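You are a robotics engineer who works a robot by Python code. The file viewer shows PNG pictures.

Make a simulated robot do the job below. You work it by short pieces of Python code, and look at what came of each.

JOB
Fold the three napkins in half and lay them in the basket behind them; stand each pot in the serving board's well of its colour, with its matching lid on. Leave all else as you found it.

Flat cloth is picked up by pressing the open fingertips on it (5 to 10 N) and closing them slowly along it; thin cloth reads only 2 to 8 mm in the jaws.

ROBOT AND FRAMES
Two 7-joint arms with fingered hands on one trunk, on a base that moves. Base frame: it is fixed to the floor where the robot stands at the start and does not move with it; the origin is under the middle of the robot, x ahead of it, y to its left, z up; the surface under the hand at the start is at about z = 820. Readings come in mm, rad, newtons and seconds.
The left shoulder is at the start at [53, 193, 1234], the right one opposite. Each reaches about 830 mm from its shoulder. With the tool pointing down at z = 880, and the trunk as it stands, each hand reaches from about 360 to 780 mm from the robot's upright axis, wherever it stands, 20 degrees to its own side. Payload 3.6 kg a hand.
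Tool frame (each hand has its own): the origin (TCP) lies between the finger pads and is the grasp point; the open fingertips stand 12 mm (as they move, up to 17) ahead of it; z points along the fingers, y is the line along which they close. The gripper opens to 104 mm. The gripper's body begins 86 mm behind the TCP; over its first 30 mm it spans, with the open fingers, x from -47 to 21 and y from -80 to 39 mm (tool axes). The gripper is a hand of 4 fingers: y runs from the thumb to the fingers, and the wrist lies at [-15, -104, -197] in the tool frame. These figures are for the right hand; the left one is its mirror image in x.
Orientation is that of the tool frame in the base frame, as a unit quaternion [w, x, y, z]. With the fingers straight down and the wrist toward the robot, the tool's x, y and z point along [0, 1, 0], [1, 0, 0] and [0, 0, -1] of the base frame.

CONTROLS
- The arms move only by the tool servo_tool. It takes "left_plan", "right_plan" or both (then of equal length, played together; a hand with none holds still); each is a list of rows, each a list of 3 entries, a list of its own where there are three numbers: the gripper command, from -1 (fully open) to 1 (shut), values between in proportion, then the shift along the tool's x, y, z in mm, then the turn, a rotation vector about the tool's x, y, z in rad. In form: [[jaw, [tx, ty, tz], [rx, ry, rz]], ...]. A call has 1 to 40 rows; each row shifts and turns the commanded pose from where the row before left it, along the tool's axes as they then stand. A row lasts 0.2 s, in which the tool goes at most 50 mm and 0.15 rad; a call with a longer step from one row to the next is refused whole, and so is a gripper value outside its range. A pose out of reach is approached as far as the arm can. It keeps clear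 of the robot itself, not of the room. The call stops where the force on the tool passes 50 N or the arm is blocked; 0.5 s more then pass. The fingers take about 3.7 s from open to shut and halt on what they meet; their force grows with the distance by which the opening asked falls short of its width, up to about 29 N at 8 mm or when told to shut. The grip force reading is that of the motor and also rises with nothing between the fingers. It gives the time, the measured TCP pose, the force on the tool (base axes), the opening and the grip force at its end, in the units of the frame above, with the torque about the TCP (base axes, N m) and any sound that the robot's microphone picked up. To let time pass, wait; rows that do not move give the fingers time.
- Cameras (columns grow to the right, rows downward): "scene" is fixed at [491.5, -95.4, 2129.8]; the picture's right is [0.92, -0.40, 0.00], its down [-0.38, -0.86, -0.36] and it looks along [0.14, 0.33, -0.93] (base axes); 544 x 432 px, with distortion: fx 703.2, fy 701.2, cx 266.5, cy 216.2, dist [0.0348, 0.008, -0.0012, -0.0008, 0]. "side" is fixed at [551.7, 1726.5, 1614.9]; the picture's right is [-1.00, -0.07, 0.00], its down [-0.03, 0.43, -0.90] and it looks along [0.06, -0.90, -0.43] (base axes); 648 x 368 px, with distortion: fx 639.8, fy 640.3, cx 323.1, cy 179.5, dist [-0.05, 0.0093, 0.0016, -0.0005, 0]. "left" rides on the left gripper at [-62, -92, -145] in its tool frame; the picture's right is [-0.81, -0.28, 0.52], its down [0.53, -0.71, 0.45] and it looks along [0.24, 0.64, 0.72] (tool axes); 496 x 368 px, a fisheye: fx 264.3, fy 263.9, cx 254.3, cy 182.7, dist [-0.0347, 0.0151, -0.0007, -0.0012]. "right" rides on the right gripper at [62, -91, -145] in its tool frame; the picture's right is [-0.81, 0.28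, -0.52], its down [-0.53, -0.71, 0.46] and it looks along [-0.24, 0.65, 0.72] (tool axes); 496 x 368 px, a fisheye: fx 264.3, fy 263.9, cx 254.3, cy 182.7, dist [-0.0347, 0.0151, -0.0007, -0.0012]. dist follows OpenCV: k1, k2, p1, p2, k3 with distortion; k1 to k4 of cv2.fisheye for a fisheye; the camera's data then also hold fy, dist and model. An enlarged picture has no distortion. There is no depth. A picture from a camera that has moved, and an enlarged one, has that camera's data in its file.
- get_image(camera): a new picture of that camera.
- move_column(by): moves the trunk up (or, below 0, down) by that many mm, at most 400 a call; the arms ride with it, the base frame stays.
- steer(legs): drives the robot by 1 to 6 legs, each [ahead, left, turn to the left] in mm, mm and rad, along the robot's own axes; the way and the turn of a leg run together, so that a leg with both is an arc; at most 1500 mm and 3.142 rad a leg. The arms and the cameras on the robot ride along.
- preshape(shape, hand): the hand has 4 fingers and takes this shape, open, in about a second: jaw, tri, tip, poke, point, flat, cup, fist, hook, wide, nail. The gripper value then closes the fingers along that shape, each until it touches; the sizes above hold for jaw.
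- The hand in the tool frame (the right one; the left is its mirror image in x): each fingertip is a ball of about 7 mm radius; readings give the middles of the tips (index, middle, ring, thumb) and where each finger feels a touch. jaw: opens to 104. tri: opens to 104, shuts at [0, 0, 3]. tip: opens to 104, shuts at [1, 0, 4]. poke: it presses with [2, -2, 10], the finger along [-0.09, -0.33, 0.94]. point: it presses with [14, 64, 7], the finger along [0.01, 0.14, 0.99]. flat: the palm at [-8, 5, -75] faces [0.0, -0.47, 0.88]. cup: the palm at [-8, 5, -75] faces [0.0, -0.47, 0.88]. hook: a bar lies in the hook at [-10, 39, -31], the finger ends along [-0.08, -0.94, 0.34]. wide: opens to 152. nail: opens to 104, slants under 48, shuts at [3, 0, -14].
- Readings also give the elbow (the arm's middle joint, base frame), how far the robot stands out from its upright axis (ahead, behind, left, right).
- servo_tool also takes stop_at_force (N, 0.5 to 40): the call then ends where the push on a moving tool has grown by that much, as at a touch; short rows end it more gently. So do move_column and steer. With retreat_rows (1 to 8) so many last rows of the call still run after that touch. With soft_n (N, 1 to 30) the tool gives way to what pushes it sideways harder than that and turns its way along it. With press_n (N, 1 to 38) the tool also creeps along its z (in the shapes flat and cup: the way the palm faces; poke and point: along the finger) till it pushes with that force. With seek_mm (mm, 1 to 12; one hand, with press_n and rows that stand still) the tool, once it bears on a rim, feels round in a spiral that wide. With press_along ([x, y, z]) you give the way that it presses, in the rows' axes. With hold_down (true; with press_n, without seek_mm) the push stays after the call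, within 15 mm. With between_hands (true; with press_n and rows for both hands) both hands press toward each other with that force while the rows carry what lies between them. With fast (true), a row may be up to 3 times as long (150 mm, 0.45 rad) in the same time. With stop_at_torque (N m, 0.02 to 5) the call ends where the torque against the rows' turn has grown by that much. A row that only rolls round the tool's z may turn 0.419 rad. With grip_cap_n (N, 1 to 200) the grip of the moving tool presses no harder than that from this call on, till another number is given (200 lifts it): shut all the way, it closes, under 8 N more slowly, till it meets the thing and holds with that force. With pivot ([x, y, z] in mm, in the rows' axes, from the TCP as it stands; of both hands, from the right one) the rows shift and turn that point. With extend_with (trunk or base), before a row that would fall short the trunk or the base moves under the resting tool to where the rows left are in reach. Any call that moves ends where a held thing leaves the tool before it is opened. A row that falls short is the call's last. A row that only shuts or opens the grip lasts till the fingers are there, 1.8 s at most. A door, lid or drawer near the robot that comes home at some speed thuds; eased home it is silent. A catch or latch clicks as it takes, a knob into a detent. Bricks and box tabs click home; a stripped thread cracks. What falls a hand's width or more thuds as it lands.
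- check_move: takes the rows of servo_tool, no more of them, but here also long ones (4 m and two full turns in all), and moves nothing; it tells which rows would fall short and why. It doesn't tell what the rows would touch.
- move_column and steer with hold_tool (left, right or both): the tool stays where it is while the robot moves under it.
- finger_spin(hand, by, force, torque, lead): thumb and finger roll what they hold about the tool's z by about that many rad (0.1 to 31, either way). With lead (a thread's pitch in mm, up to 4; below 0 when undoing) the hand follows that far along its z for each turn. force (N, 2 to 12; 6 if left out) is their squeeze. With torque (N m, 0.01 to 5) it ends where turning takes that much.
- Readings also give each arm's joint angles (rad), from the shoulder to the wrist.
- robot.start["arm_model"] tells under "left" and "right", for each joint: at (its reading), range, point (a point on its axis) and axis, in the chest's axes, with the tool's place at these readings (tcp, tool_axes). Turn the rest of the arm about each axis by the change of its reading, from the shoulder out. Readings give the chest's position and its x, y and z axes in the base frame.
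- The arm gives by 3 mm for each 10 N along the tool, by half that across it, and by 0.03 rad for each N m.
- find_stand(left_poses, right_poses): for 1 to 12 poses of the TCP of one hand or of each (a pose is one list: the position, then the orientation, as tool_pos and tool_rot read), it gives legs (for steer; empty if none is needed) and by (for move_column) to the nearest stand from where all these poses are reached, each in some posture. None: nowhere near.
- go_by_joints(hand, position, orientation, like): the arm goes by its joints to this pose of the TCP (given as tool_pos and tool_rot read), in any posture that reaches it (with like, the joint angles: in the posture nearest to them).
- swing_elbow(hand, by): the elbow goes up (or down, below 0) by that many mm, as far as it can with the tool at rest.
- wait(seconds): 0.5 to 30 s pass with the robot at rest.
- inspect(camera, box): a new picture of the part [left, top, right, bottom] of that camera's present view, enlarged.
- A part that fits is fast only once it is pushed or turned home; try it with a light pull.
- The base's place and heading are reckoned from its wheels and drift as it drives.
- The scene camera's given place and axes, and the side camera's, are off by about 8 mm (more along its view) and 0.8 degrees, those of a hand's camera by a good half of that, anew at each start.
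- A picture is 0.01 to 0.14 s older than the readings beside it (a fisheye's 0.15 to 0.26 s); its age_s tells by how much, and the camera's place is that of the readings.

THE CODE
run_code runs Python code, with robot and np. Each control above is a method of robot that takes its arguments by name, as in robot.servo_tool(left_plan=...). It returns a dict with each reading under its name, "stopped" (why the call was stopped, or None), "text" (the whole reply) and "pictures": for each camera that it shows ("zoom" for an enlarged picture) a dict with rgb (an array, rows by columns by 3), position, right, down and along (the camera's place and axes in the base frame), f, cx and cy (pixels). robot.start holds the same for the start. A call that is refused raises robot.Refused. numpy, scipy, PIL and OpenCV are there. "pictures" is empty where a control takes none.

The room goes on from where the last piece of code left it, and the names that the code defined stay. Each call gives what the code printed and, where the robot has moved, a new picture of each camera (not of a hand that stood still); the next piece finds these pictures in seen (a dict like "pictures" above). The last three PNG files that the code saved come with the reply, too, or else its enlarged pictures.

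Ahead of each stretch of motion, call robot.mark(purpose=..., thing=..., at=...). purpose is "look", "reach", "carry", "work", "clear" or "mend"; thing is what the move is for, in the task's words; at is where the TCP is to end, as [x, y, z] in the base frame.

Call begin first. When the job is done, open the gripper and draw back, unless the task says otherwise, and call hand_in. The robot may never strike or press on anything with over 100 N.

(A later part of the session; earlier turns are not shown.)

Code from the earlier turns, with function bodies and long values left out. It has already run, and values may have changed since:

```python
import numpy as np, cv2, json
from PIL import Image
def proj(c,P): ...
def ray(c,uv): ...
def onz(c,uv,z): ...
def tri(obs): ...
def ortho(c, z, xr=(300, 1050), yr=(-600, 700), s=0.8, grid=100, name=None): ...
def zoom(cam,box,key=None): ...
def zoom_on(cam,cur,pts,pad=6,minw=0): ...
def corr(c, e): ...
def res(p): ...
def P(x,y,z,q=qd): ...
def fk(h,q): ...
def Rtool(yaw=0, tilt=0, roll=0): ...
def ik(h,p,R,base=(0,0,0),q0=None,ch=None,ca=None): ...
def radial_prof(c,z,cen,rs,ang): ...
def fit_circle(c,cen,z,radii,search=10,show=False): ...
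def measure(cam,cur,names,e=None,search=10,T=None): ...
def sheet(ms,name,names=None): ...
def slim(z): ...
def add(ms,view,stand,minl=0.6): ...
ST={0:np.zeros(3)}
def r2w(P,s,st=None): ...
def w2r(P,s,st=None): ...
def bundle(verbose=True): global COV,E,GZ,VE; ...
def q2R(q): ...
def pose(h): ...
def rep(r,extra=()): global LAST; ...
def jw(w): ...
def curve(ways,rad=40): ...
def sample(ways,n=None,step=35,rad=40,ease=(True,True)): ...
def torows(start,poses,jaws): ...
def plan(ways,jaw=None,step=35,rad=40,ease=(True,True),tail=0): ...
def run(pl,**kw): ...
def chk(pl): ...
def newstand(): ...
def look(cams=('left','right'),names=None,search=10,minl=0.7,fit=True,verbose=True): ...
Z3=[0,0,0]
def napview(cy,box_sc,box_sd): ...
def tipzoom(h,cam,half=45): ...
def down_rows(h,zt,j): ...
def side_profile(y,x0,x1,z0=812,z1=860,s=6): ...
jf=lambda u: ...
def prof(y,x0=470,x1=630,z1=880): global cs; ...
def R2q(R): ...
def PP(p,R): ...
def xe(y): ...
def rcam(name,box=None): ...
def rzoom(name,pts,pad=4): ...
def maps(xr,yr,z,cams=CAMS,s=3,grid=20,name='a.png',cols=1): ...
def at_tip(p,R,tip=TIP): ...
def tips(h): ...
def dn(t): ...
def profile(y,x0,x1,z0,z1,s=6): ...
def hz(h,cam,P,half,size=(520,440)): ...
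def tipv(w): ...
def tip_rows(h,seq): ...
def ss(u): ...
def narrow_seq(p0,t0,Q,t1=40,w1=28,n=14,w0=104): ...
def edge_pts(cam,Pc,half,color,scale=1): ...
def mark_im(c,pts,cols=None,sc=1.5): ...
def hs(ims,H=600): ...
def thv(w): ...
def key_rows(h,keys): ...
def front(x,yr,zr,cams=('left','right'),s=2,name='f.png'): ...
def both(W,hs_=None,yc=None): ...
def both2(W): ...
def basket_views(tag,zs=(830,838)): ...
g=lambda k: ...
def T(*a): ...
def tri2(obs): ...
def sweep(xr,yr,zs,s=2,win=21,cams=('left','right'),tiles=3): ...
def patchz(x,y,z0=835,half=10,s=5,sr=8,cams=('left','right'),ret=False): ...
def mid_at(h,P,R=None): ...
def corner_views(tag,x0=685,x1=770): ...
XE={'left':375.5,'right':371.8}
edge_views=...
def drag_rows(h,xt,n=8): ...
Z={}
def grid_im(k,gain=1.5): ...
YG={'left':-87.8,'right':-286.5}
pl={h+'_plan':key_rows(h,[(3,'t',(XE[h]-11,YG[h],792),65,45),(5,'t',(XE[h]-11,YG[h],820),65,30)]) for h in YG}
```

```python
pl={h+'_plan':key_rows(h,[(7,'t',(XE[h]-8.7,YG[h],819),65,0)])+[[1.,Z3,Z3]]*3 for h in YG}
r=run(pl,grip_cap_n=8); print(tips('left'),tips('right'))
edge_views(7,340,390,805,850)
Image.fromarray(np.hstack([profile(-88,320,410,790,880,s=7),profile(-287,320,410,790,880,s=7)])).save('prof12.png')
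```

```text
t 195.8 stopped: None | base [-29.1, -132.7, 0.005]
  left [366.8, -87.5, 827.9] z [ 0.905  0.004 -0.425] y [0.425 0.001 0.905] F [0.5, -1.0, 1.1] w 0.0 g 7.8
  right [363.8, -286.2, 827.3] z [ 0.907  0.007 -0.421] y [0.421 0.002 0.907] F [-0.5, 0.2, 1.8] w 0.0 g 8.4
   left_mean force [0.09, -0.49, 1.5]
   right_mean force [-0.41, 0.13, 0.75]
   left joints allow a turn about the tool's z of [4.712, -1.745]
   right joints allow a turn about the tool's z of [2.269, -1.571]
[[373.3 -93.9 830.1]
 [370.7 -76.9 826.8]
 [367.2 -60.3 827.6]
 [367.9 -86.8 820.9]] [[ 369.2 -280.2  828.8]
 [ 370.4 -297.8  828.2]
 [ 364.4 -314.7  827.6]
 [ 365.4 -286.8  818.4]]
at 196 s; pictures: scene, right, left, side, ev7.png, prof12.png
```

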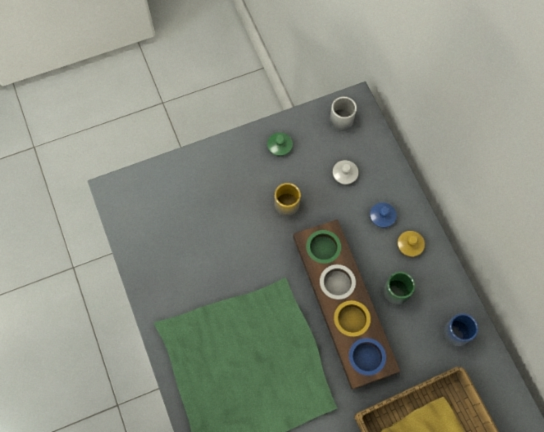

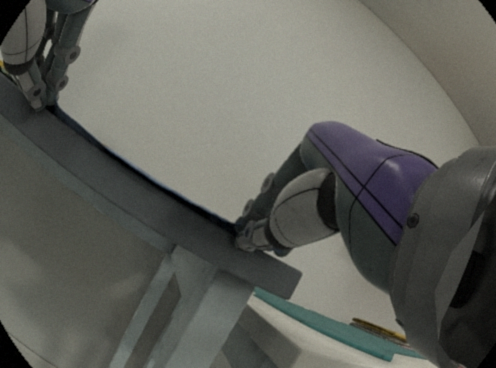

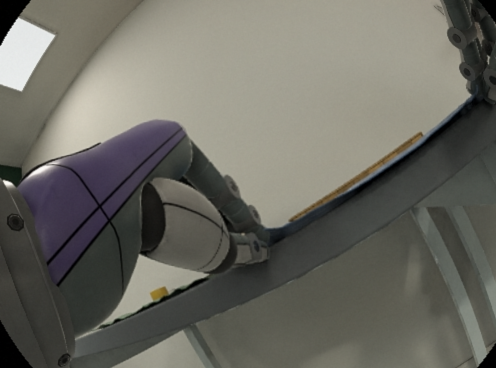

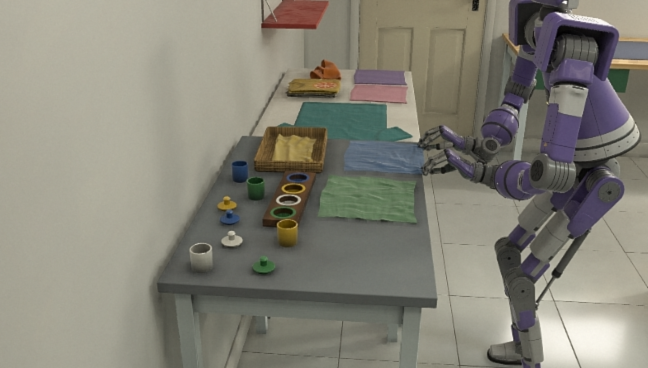

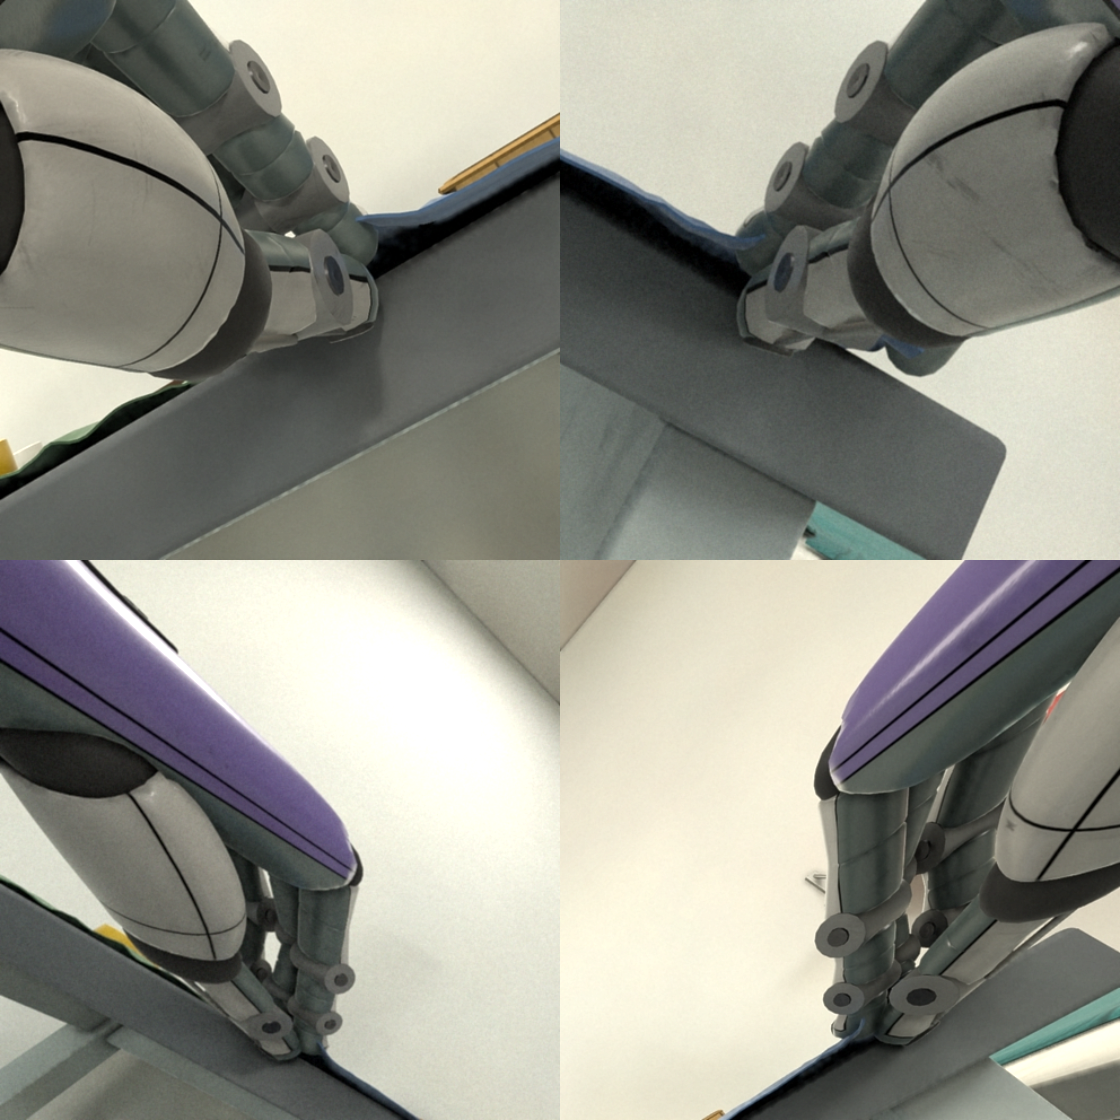

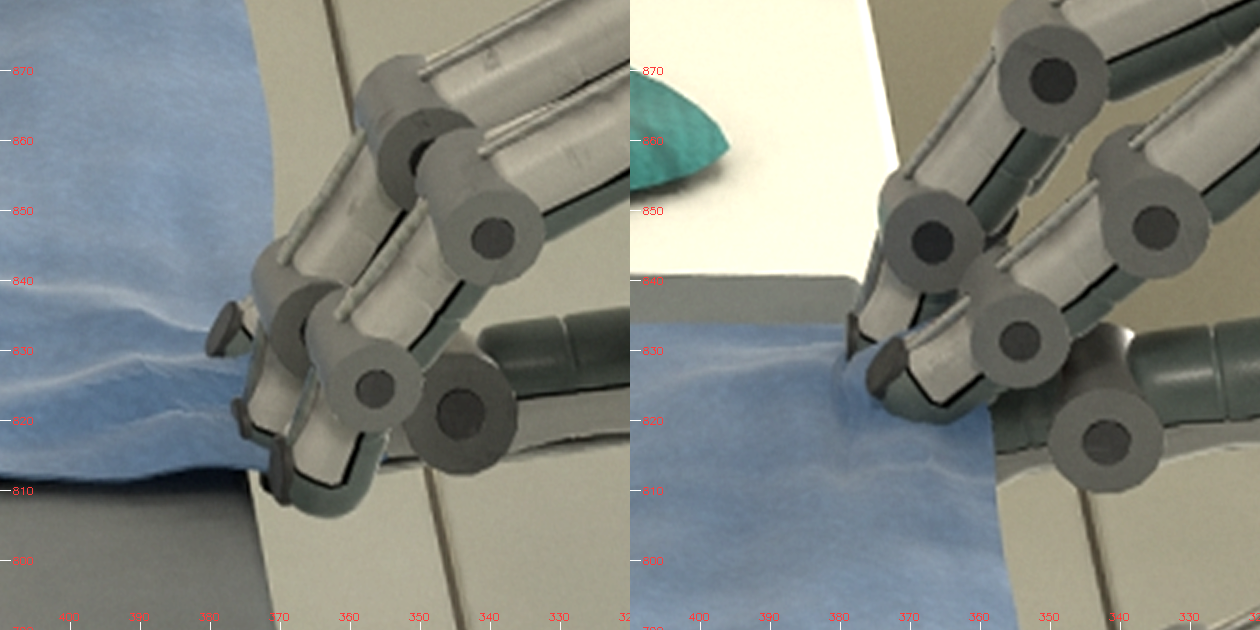

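```python
robot.mark(purpose='carry',thing='blue napkin',at=[540,-187,1140])
YC=-187.
ways={'left':[([366,-87.8,840],Rtool(0,65)),([372,-88,865],Rtool(0,61))],'right':[([363,-286.3,840],Rtool(0,65)),([369,-286,865],Rtool(0,61))]}
r=run(plan(ways,jaw={'left':1.,'right':1.},step=11))
edge_views(8,345,410,820,885)
Image.fromarray(np.hstack([profile(-88,320,440,790,910,s=5),profile(-287,320,440,790,910,s=5)])).save('prof13.png')
```

```text
t 197.7 stopped: None | base [-29.1, -132.7, 0.005]
  left [372.2, -88.0, 864.2] z [ 0.876 -0.004 -0.483] y [0.483 0.002 0.876] F [0.1, -0.4, 0.3] w 0.0 g 7.9
  right [369.0, -286.2, 864.6] z [ 0.875 -0.002 -0.484] y [0.484 0.001 0.875] F [-0.6, 0.2, -0.2] w 0.0 g 8.2
   left joints allow a turn about the tool's z of [4.887, -1.571]
   right joints allow a turn about the tool's z of [2.269, -4.538]
at 198 s; pictures: scene, right, left, side, ev8.png, prof13.png
```

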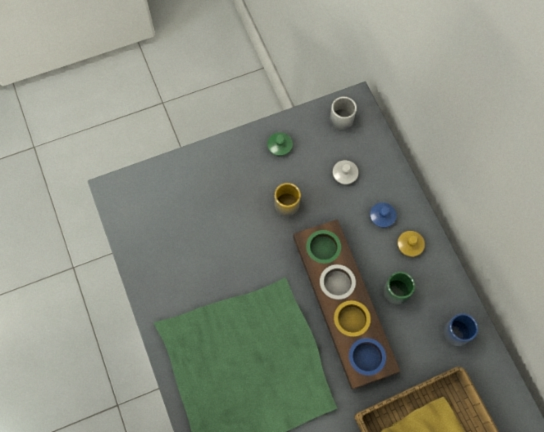

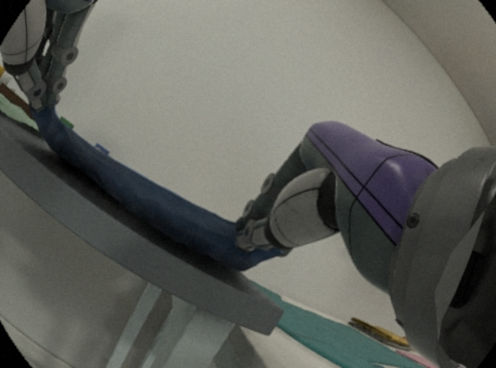

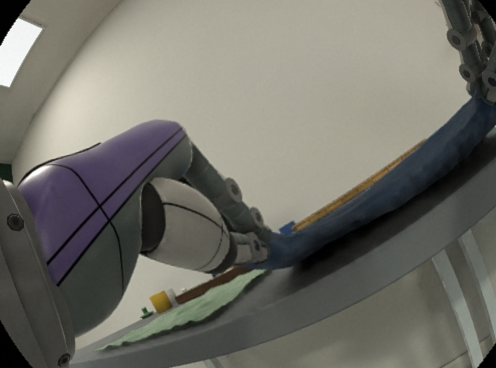

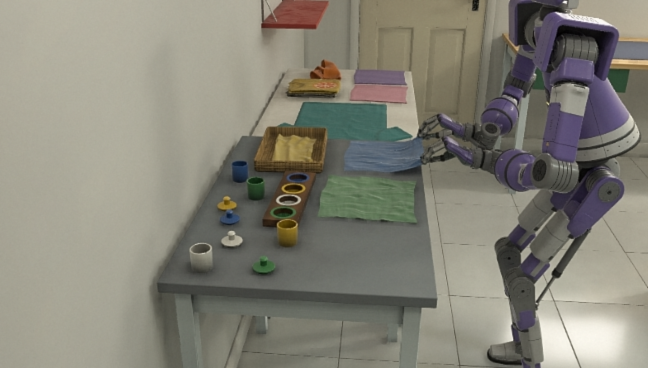

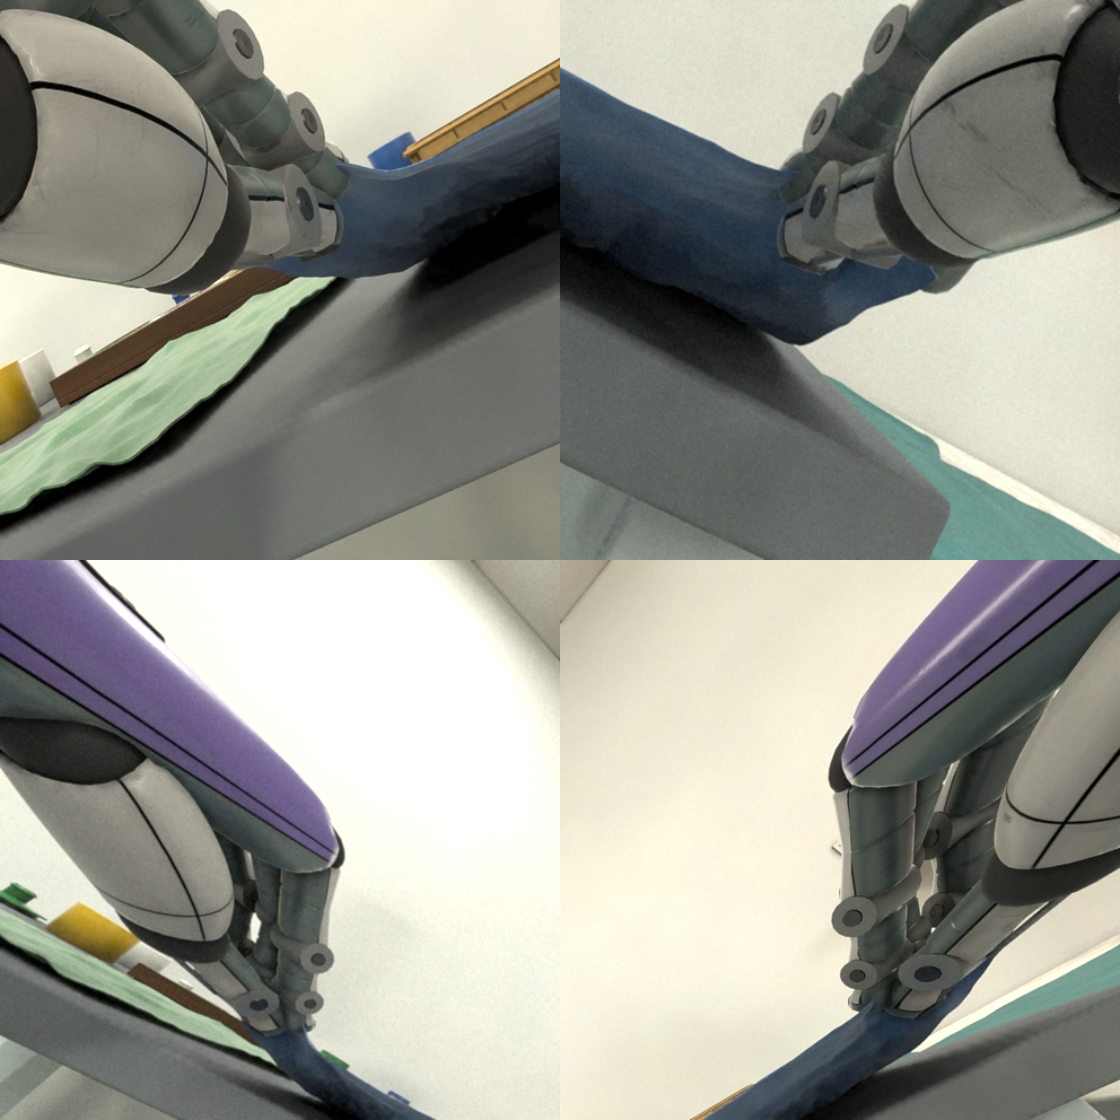

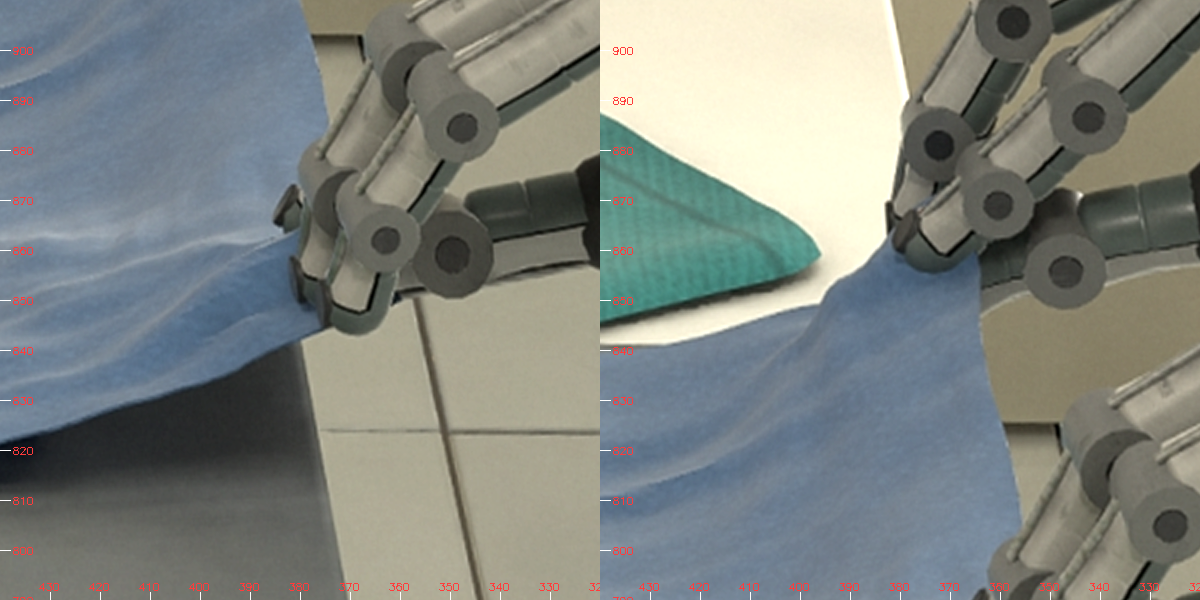

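```python
HS=99.2
pl=plan(both2([(415,930,48,-189,-2),(487,1020,30,-194,0),(545,1088,19,-198,0),(557,1138,18,-199,0)]),jaw={'left':1.,'right':1.},step=24)
r=robot.check_move(**pl); print(r['text'])
if 'every row' in r['text']:
    r=run(pl)
    Image.fromarray(profile(-70,440,740,800,1180,s=2.2)).save('prof14.png')
    front(557,(-380,-20),(830,1160),s=1.8,name='f14.png')
```

```text
every row is in reach
left fingertips at the last pose, as now bent (base frame): [[561.0, -107.0, 1135.0], [559.0, -88.0, 1135.0], [557.0, -72.0, 1137.0], [553.0, -100.0, 1133.0]]
right fingertips at the last pose, as now bent (base frame): [[563.0, -293.0, 1135.0], [562.0, -310.0, 1133.0], [558.0, -327.0, 1138.0], [554.0, -299.0, 1131.0]]
t 201.4 stopped: None | base [-29.1, -132.7, 0.005]
  left [556.9, -99.7, 1138.1] z [ 0.313  0.003 -0.95 ] y [0.95  0.002 0.313] F [-0.1, -0.4, 0.4] w 0.0 g 8.2
  right [557.6, -298.8, 1138.0] z [ 0.309  0.004 -0.951] y [ 0.951 -0.002  0.309] F [-0.5, 0.6, -0.1] w 0.0 g 8.8
   left joints allow a turn about the tool's z of [2.793, -0.349]
   right joints allow a turn about the tool's z of [0.698, -3.491]
at 203 s; pictures: scene, right, left, side, prof14.png, f14.png
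```

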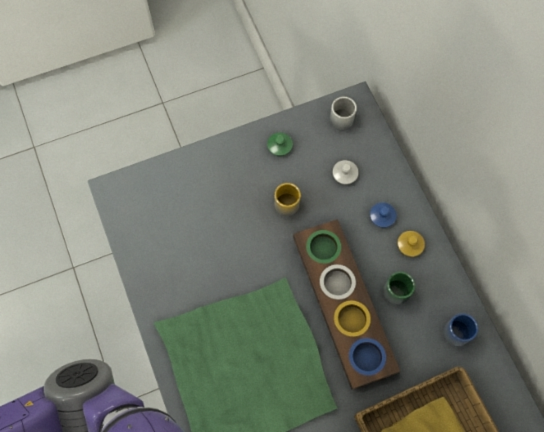

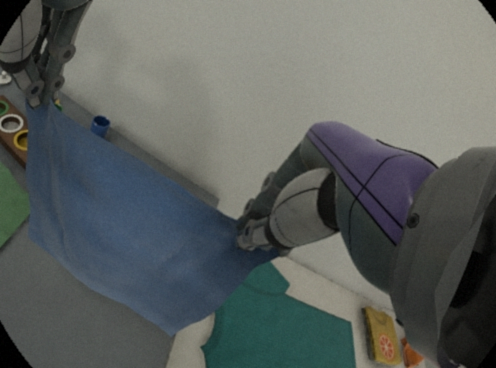

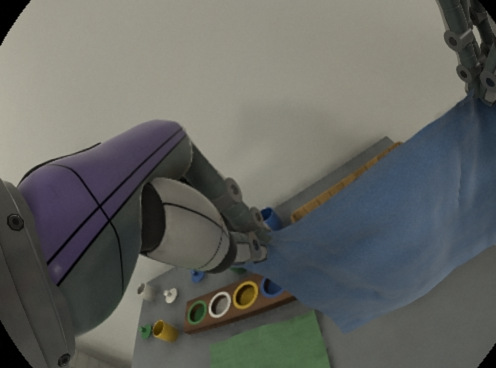

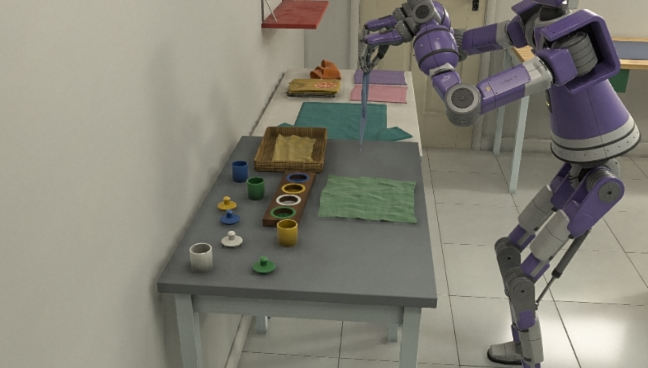

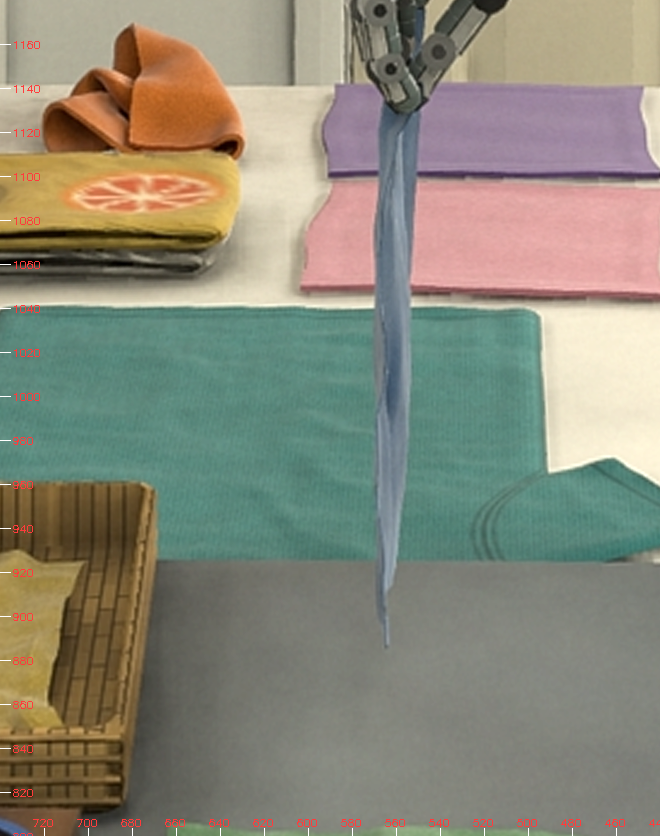

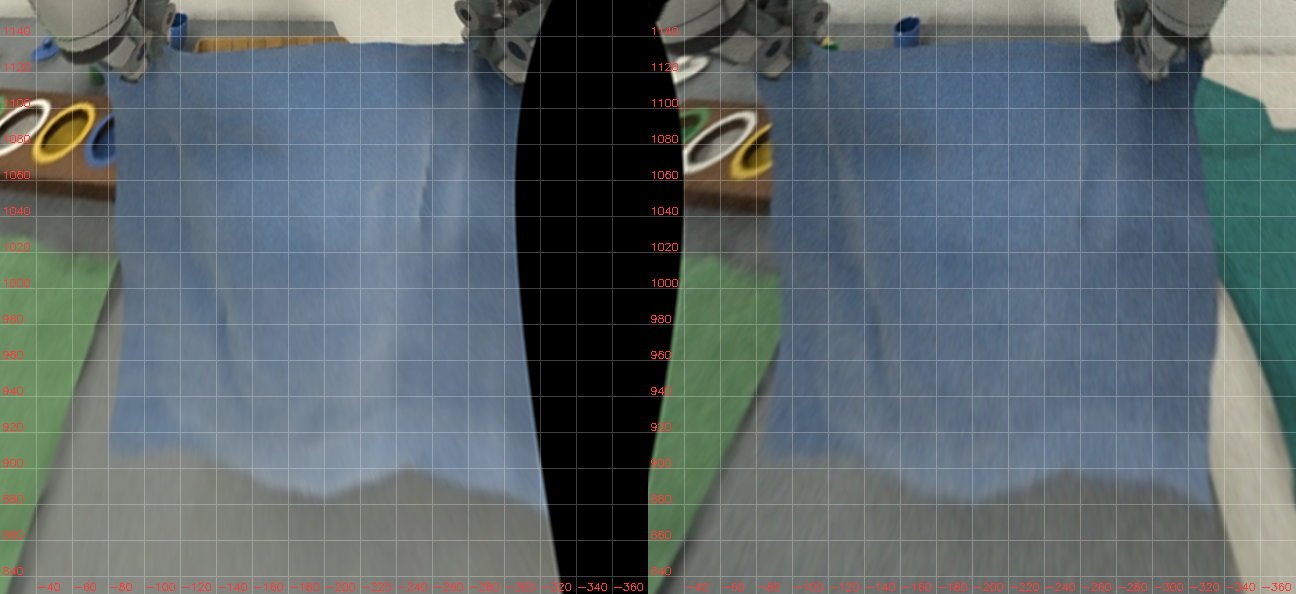

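```python
robot.mark(purpose='carry',thing='blue napkin',at=[728,-199,1138])
r=rep(robot.steer(legs=[[171,0,0]]))
STAND=newstand(); print(STAND)
ms=look(search=12,verbose=False); print(ST[STAND])
Image.fromarray(profile(-75,640,940,800,1160,s=2.5)).save('prof15.png')
maps((660,920),(-380,-20),857,cams=('left','right'),s=2,name='a15.png',cols=1)
```

```text
t 204.9 stopped: None | base [135.4, -132.1, 0.006]
  left [725.2, -98.2, 1137.4] z [ 0.307  0.001 -0.952] y [0.952 0.004 0.307] F [-0.2, -0.7, 0.3] w 0.0 g 7.3
  right [726.1, -297.4, 1137.1] z [ 0.307  0.005 -0.952] y [ 0.952 -0.002  0.307] F [-0.3, 0.3, -0.3] w 0.0 g 8.1
5
[ 0.548 -3.797 -0.006]
at 208 s; pictures: scene, right, left, side, m.png, prof15.png, a15.png
```

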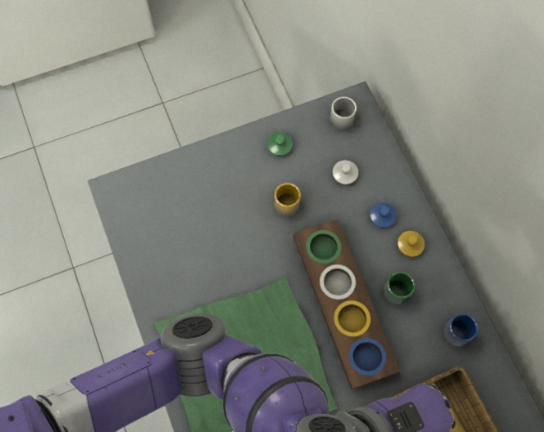

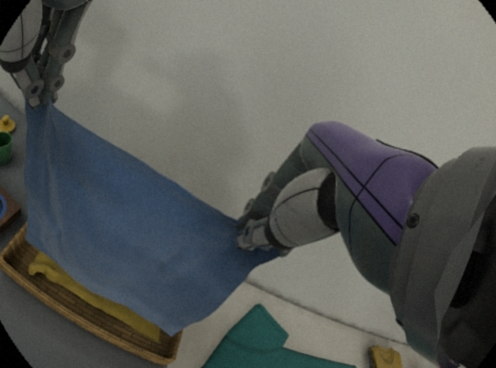

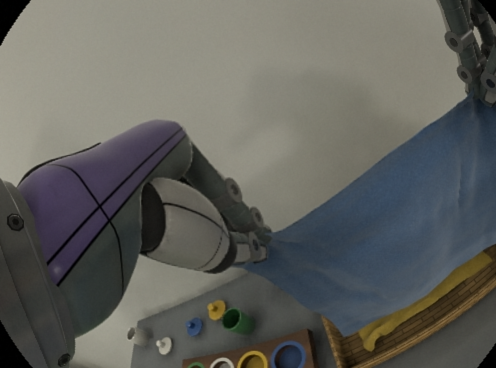

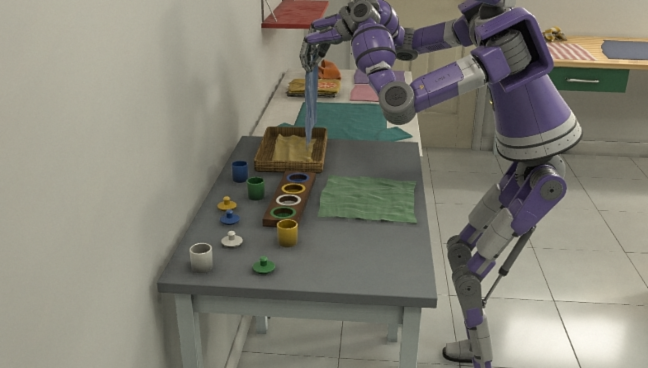

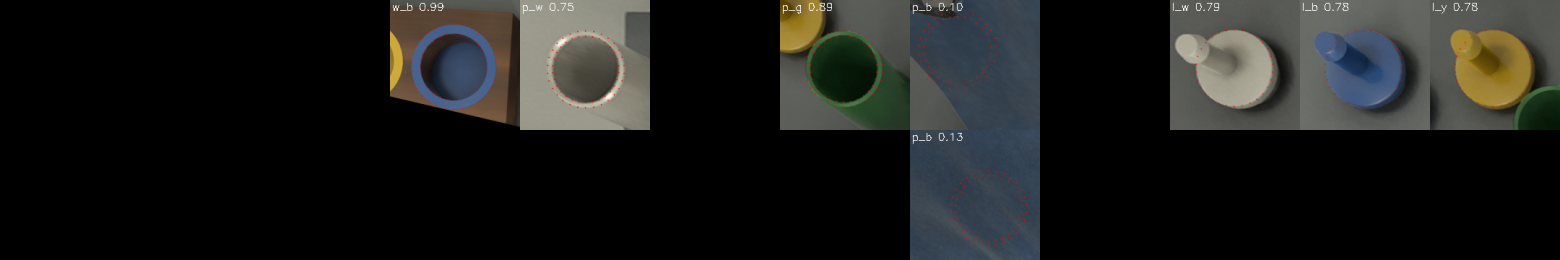

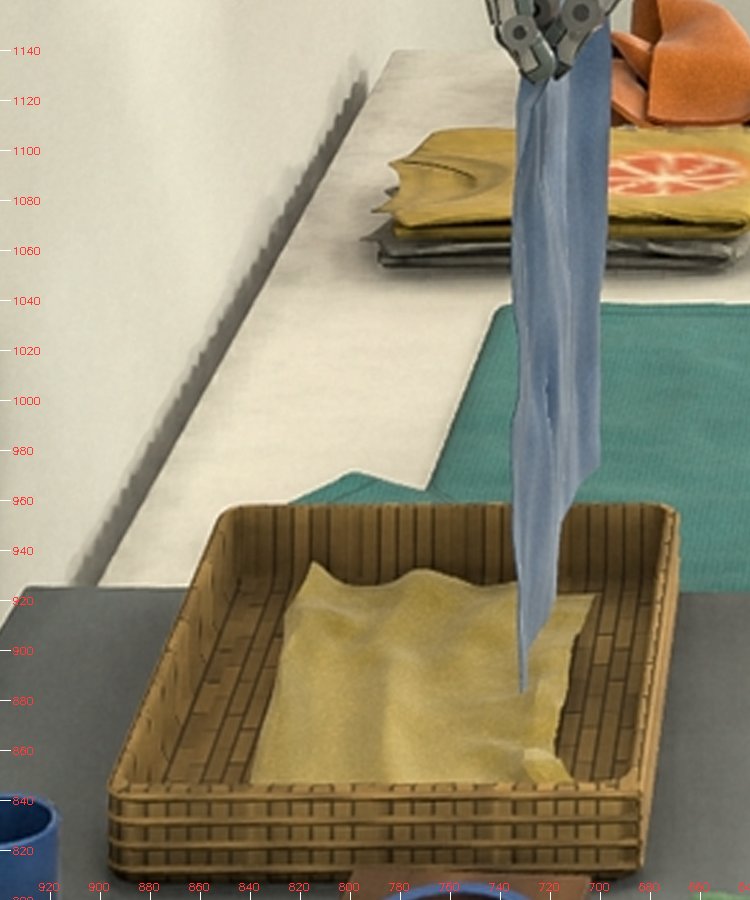

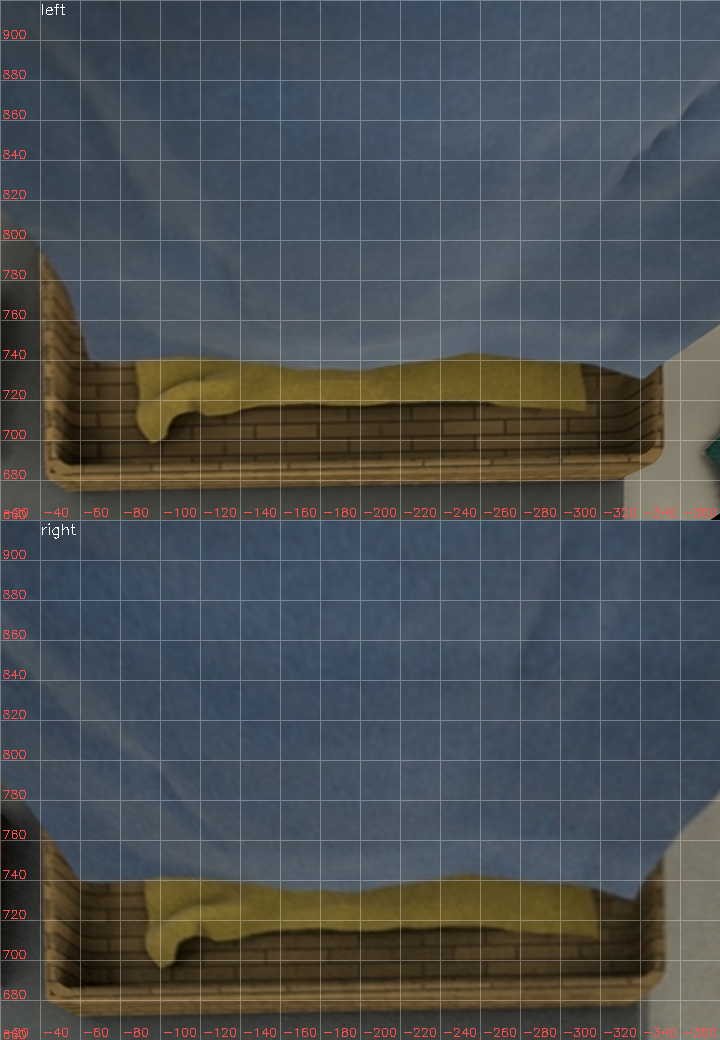

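```python
robot.mark(purpose='work',thing='blue napkin',at=[869,-197,950])
pl=plan(both2([(724,1110,18,-196,2),(726,1092,18,-196,2),(741,1081,18,-196,2),(790,1032,21,-196,2),(869,950,25,-196,2)]),jaw={'left':1.,'right':1.},step=18)
r=robot.check_move(**pl); print(r['text'])
if 'every row' in r['text']:
    r=run(pl)
    Image.fromarray(profile(-75,640,940,800,1060,s=3)).save('prof16.png')
    maps((670,920),(-380,-30),830,cams=('left','right'),s=2,name='a16.png',cols=1)
```

```text
every row is in reach
left fingertips at the last pose, as now bent (base frame): [[872.0, -104.0, 948.0], [870.0, -85.0, 946.0], [868.0, -69.0, 950.0], [865.0, -97.0, 945.0]]
right fingertips at the last pose, as now bent (base frame): [[875.0, -289.0, 948.0], [874.0, -306.0, 946.0], [869.0, -323.0, 951.0], [865.0, -295.0, 944.0]]
t 212.0 stopped: None | base [135.8, -132.1, 0.006]
  left [868.0, -97.2, 950.3] z [ 0.42   0.    -0.907] y [0.907 0.    0.42 ] F [-0.2, -0.2, 0.6] w 0.0 g 7.8
  right [869.7, -294.8, 951.1] z [ 0.421 -0.004 -0.907] y [0.907 0.002 0.421] F [-0.5, 0.1, -0.1] w 0.0 g 7.9
   left joints allow a turn about the tool's z of [0.873, -1.047]
   right joints allow a turn about the tool's z of [1.396, -0.524]
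at 212 s; pictures: scene, right, left, side, prof16.png, a16.png
```

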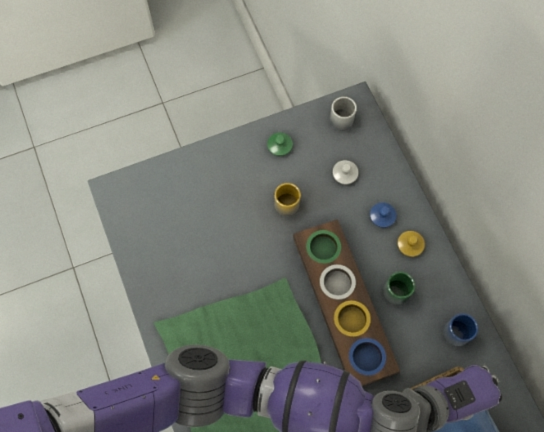

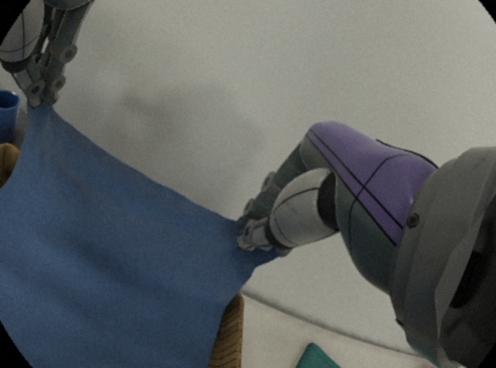

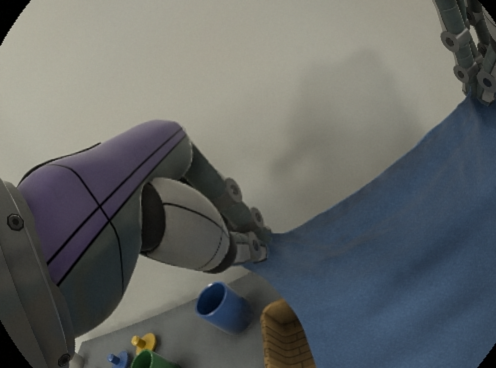

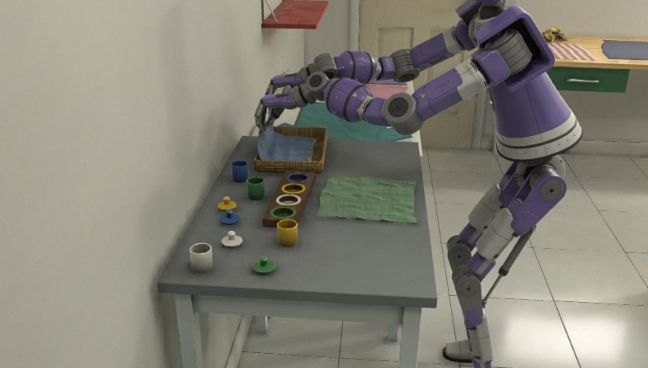

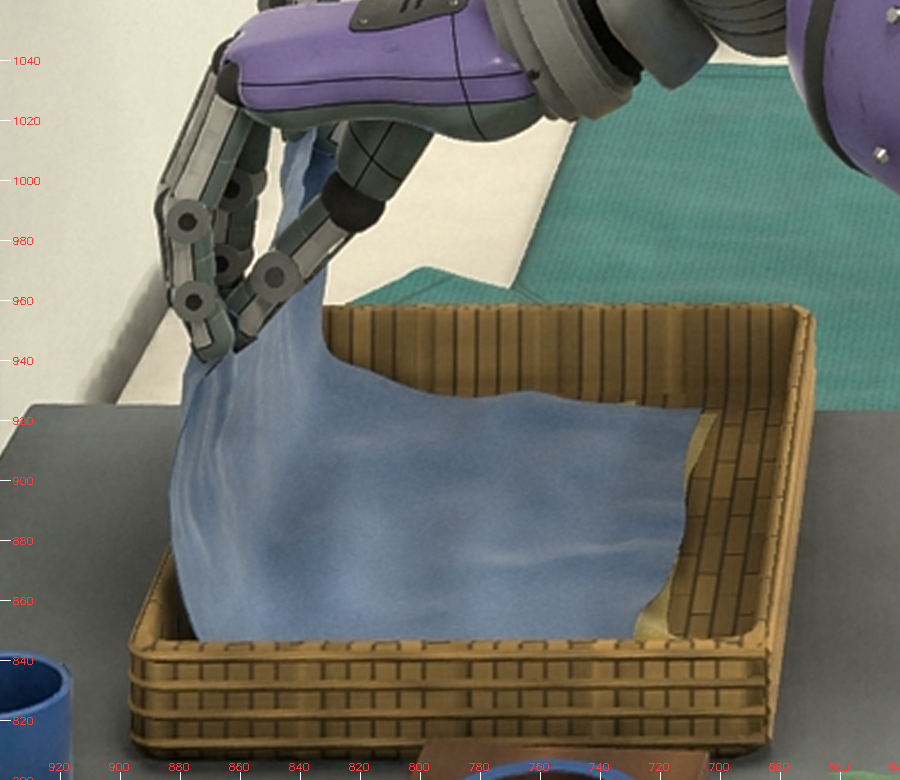

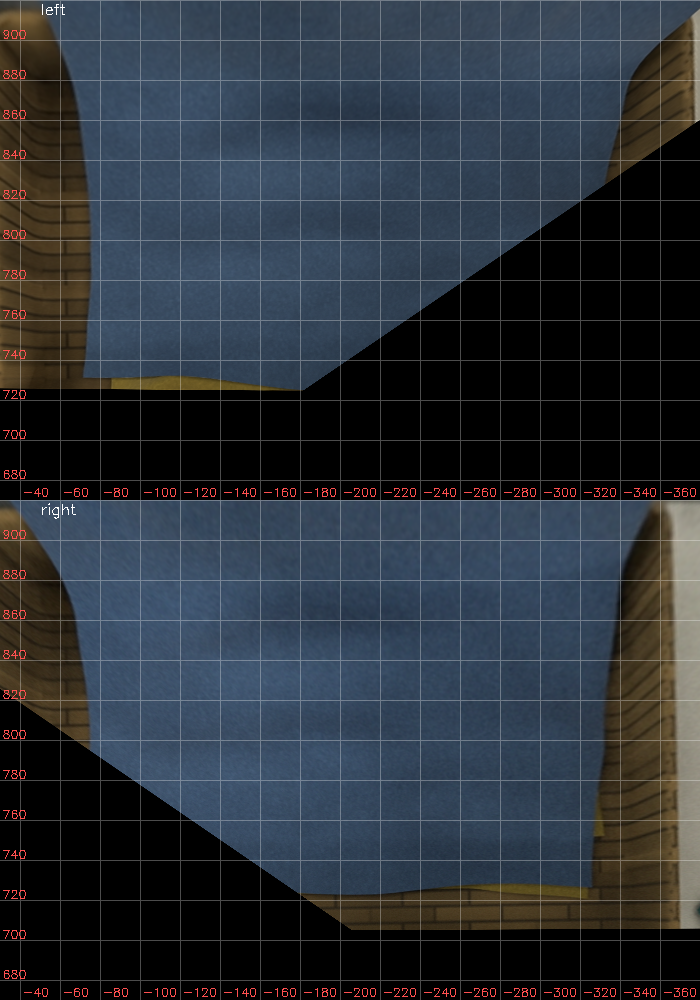

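```python
robot.mark(purpose='work',thing='blue napkin',at=[738,-198,858])
pl=plan(both2([(836,938,21,-197,0),(792,912,16,-198,-2),(757,880,11,-198.5,-4),(739,858,8,-198.5,-4)]),jaw={'left':1.,'right':1.},step=18)
r=robot.check_move(**pl); print(r['text'])
if 'every row' in r['text']:
    r=run(pl)
    Image.fromarray(profile(-75,660,920,800,980,s=4)).save('prof17.png')
    basket_views(4,zs=(830,845))
    corner_views(3,700,790)
```

```text
every row is in reach
left fingertips at the last pose, as now bent (base frame): [[744.0, -106.0, 854.0], [742.0, -87.0, 853.0], [741.0, -71.0, 857.0], [736.0, -99.0, 853.0]]
right fingertips at the last pose, as now bent (base frame): [[741.0, -292.0, 853.0], [741.0, -308.0, 851.0], [737.0, -326.0, 857.0], [731.0, -298.0, 852.0]]
t 215.0 stopped: None | base [135.8, -132.1, 0.006]
  left [740.9, -99.0, 857.3] z [ 0.144  0.    -0.99 ] y [0.99  0.    0.144] F [0.2, -0.3, 0.7] w 0.0 g 7.5
  right [737.0, -297.7, 856.9] z [ 0.14   0.001 -0.99 ] y [ 0.99  -0.004  0.14 ] F [-0.4, 0.6, 0.0] w 0.0 g 7.7
   left joints allow a turn about the tool's z of [1.92, -1.571]
   right joints allow a turn about the tool's z of [2.094, -1.92]
at 215 s; pictures: scene, right, left, side, prof17.png, bv4.png, cv3.png
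```

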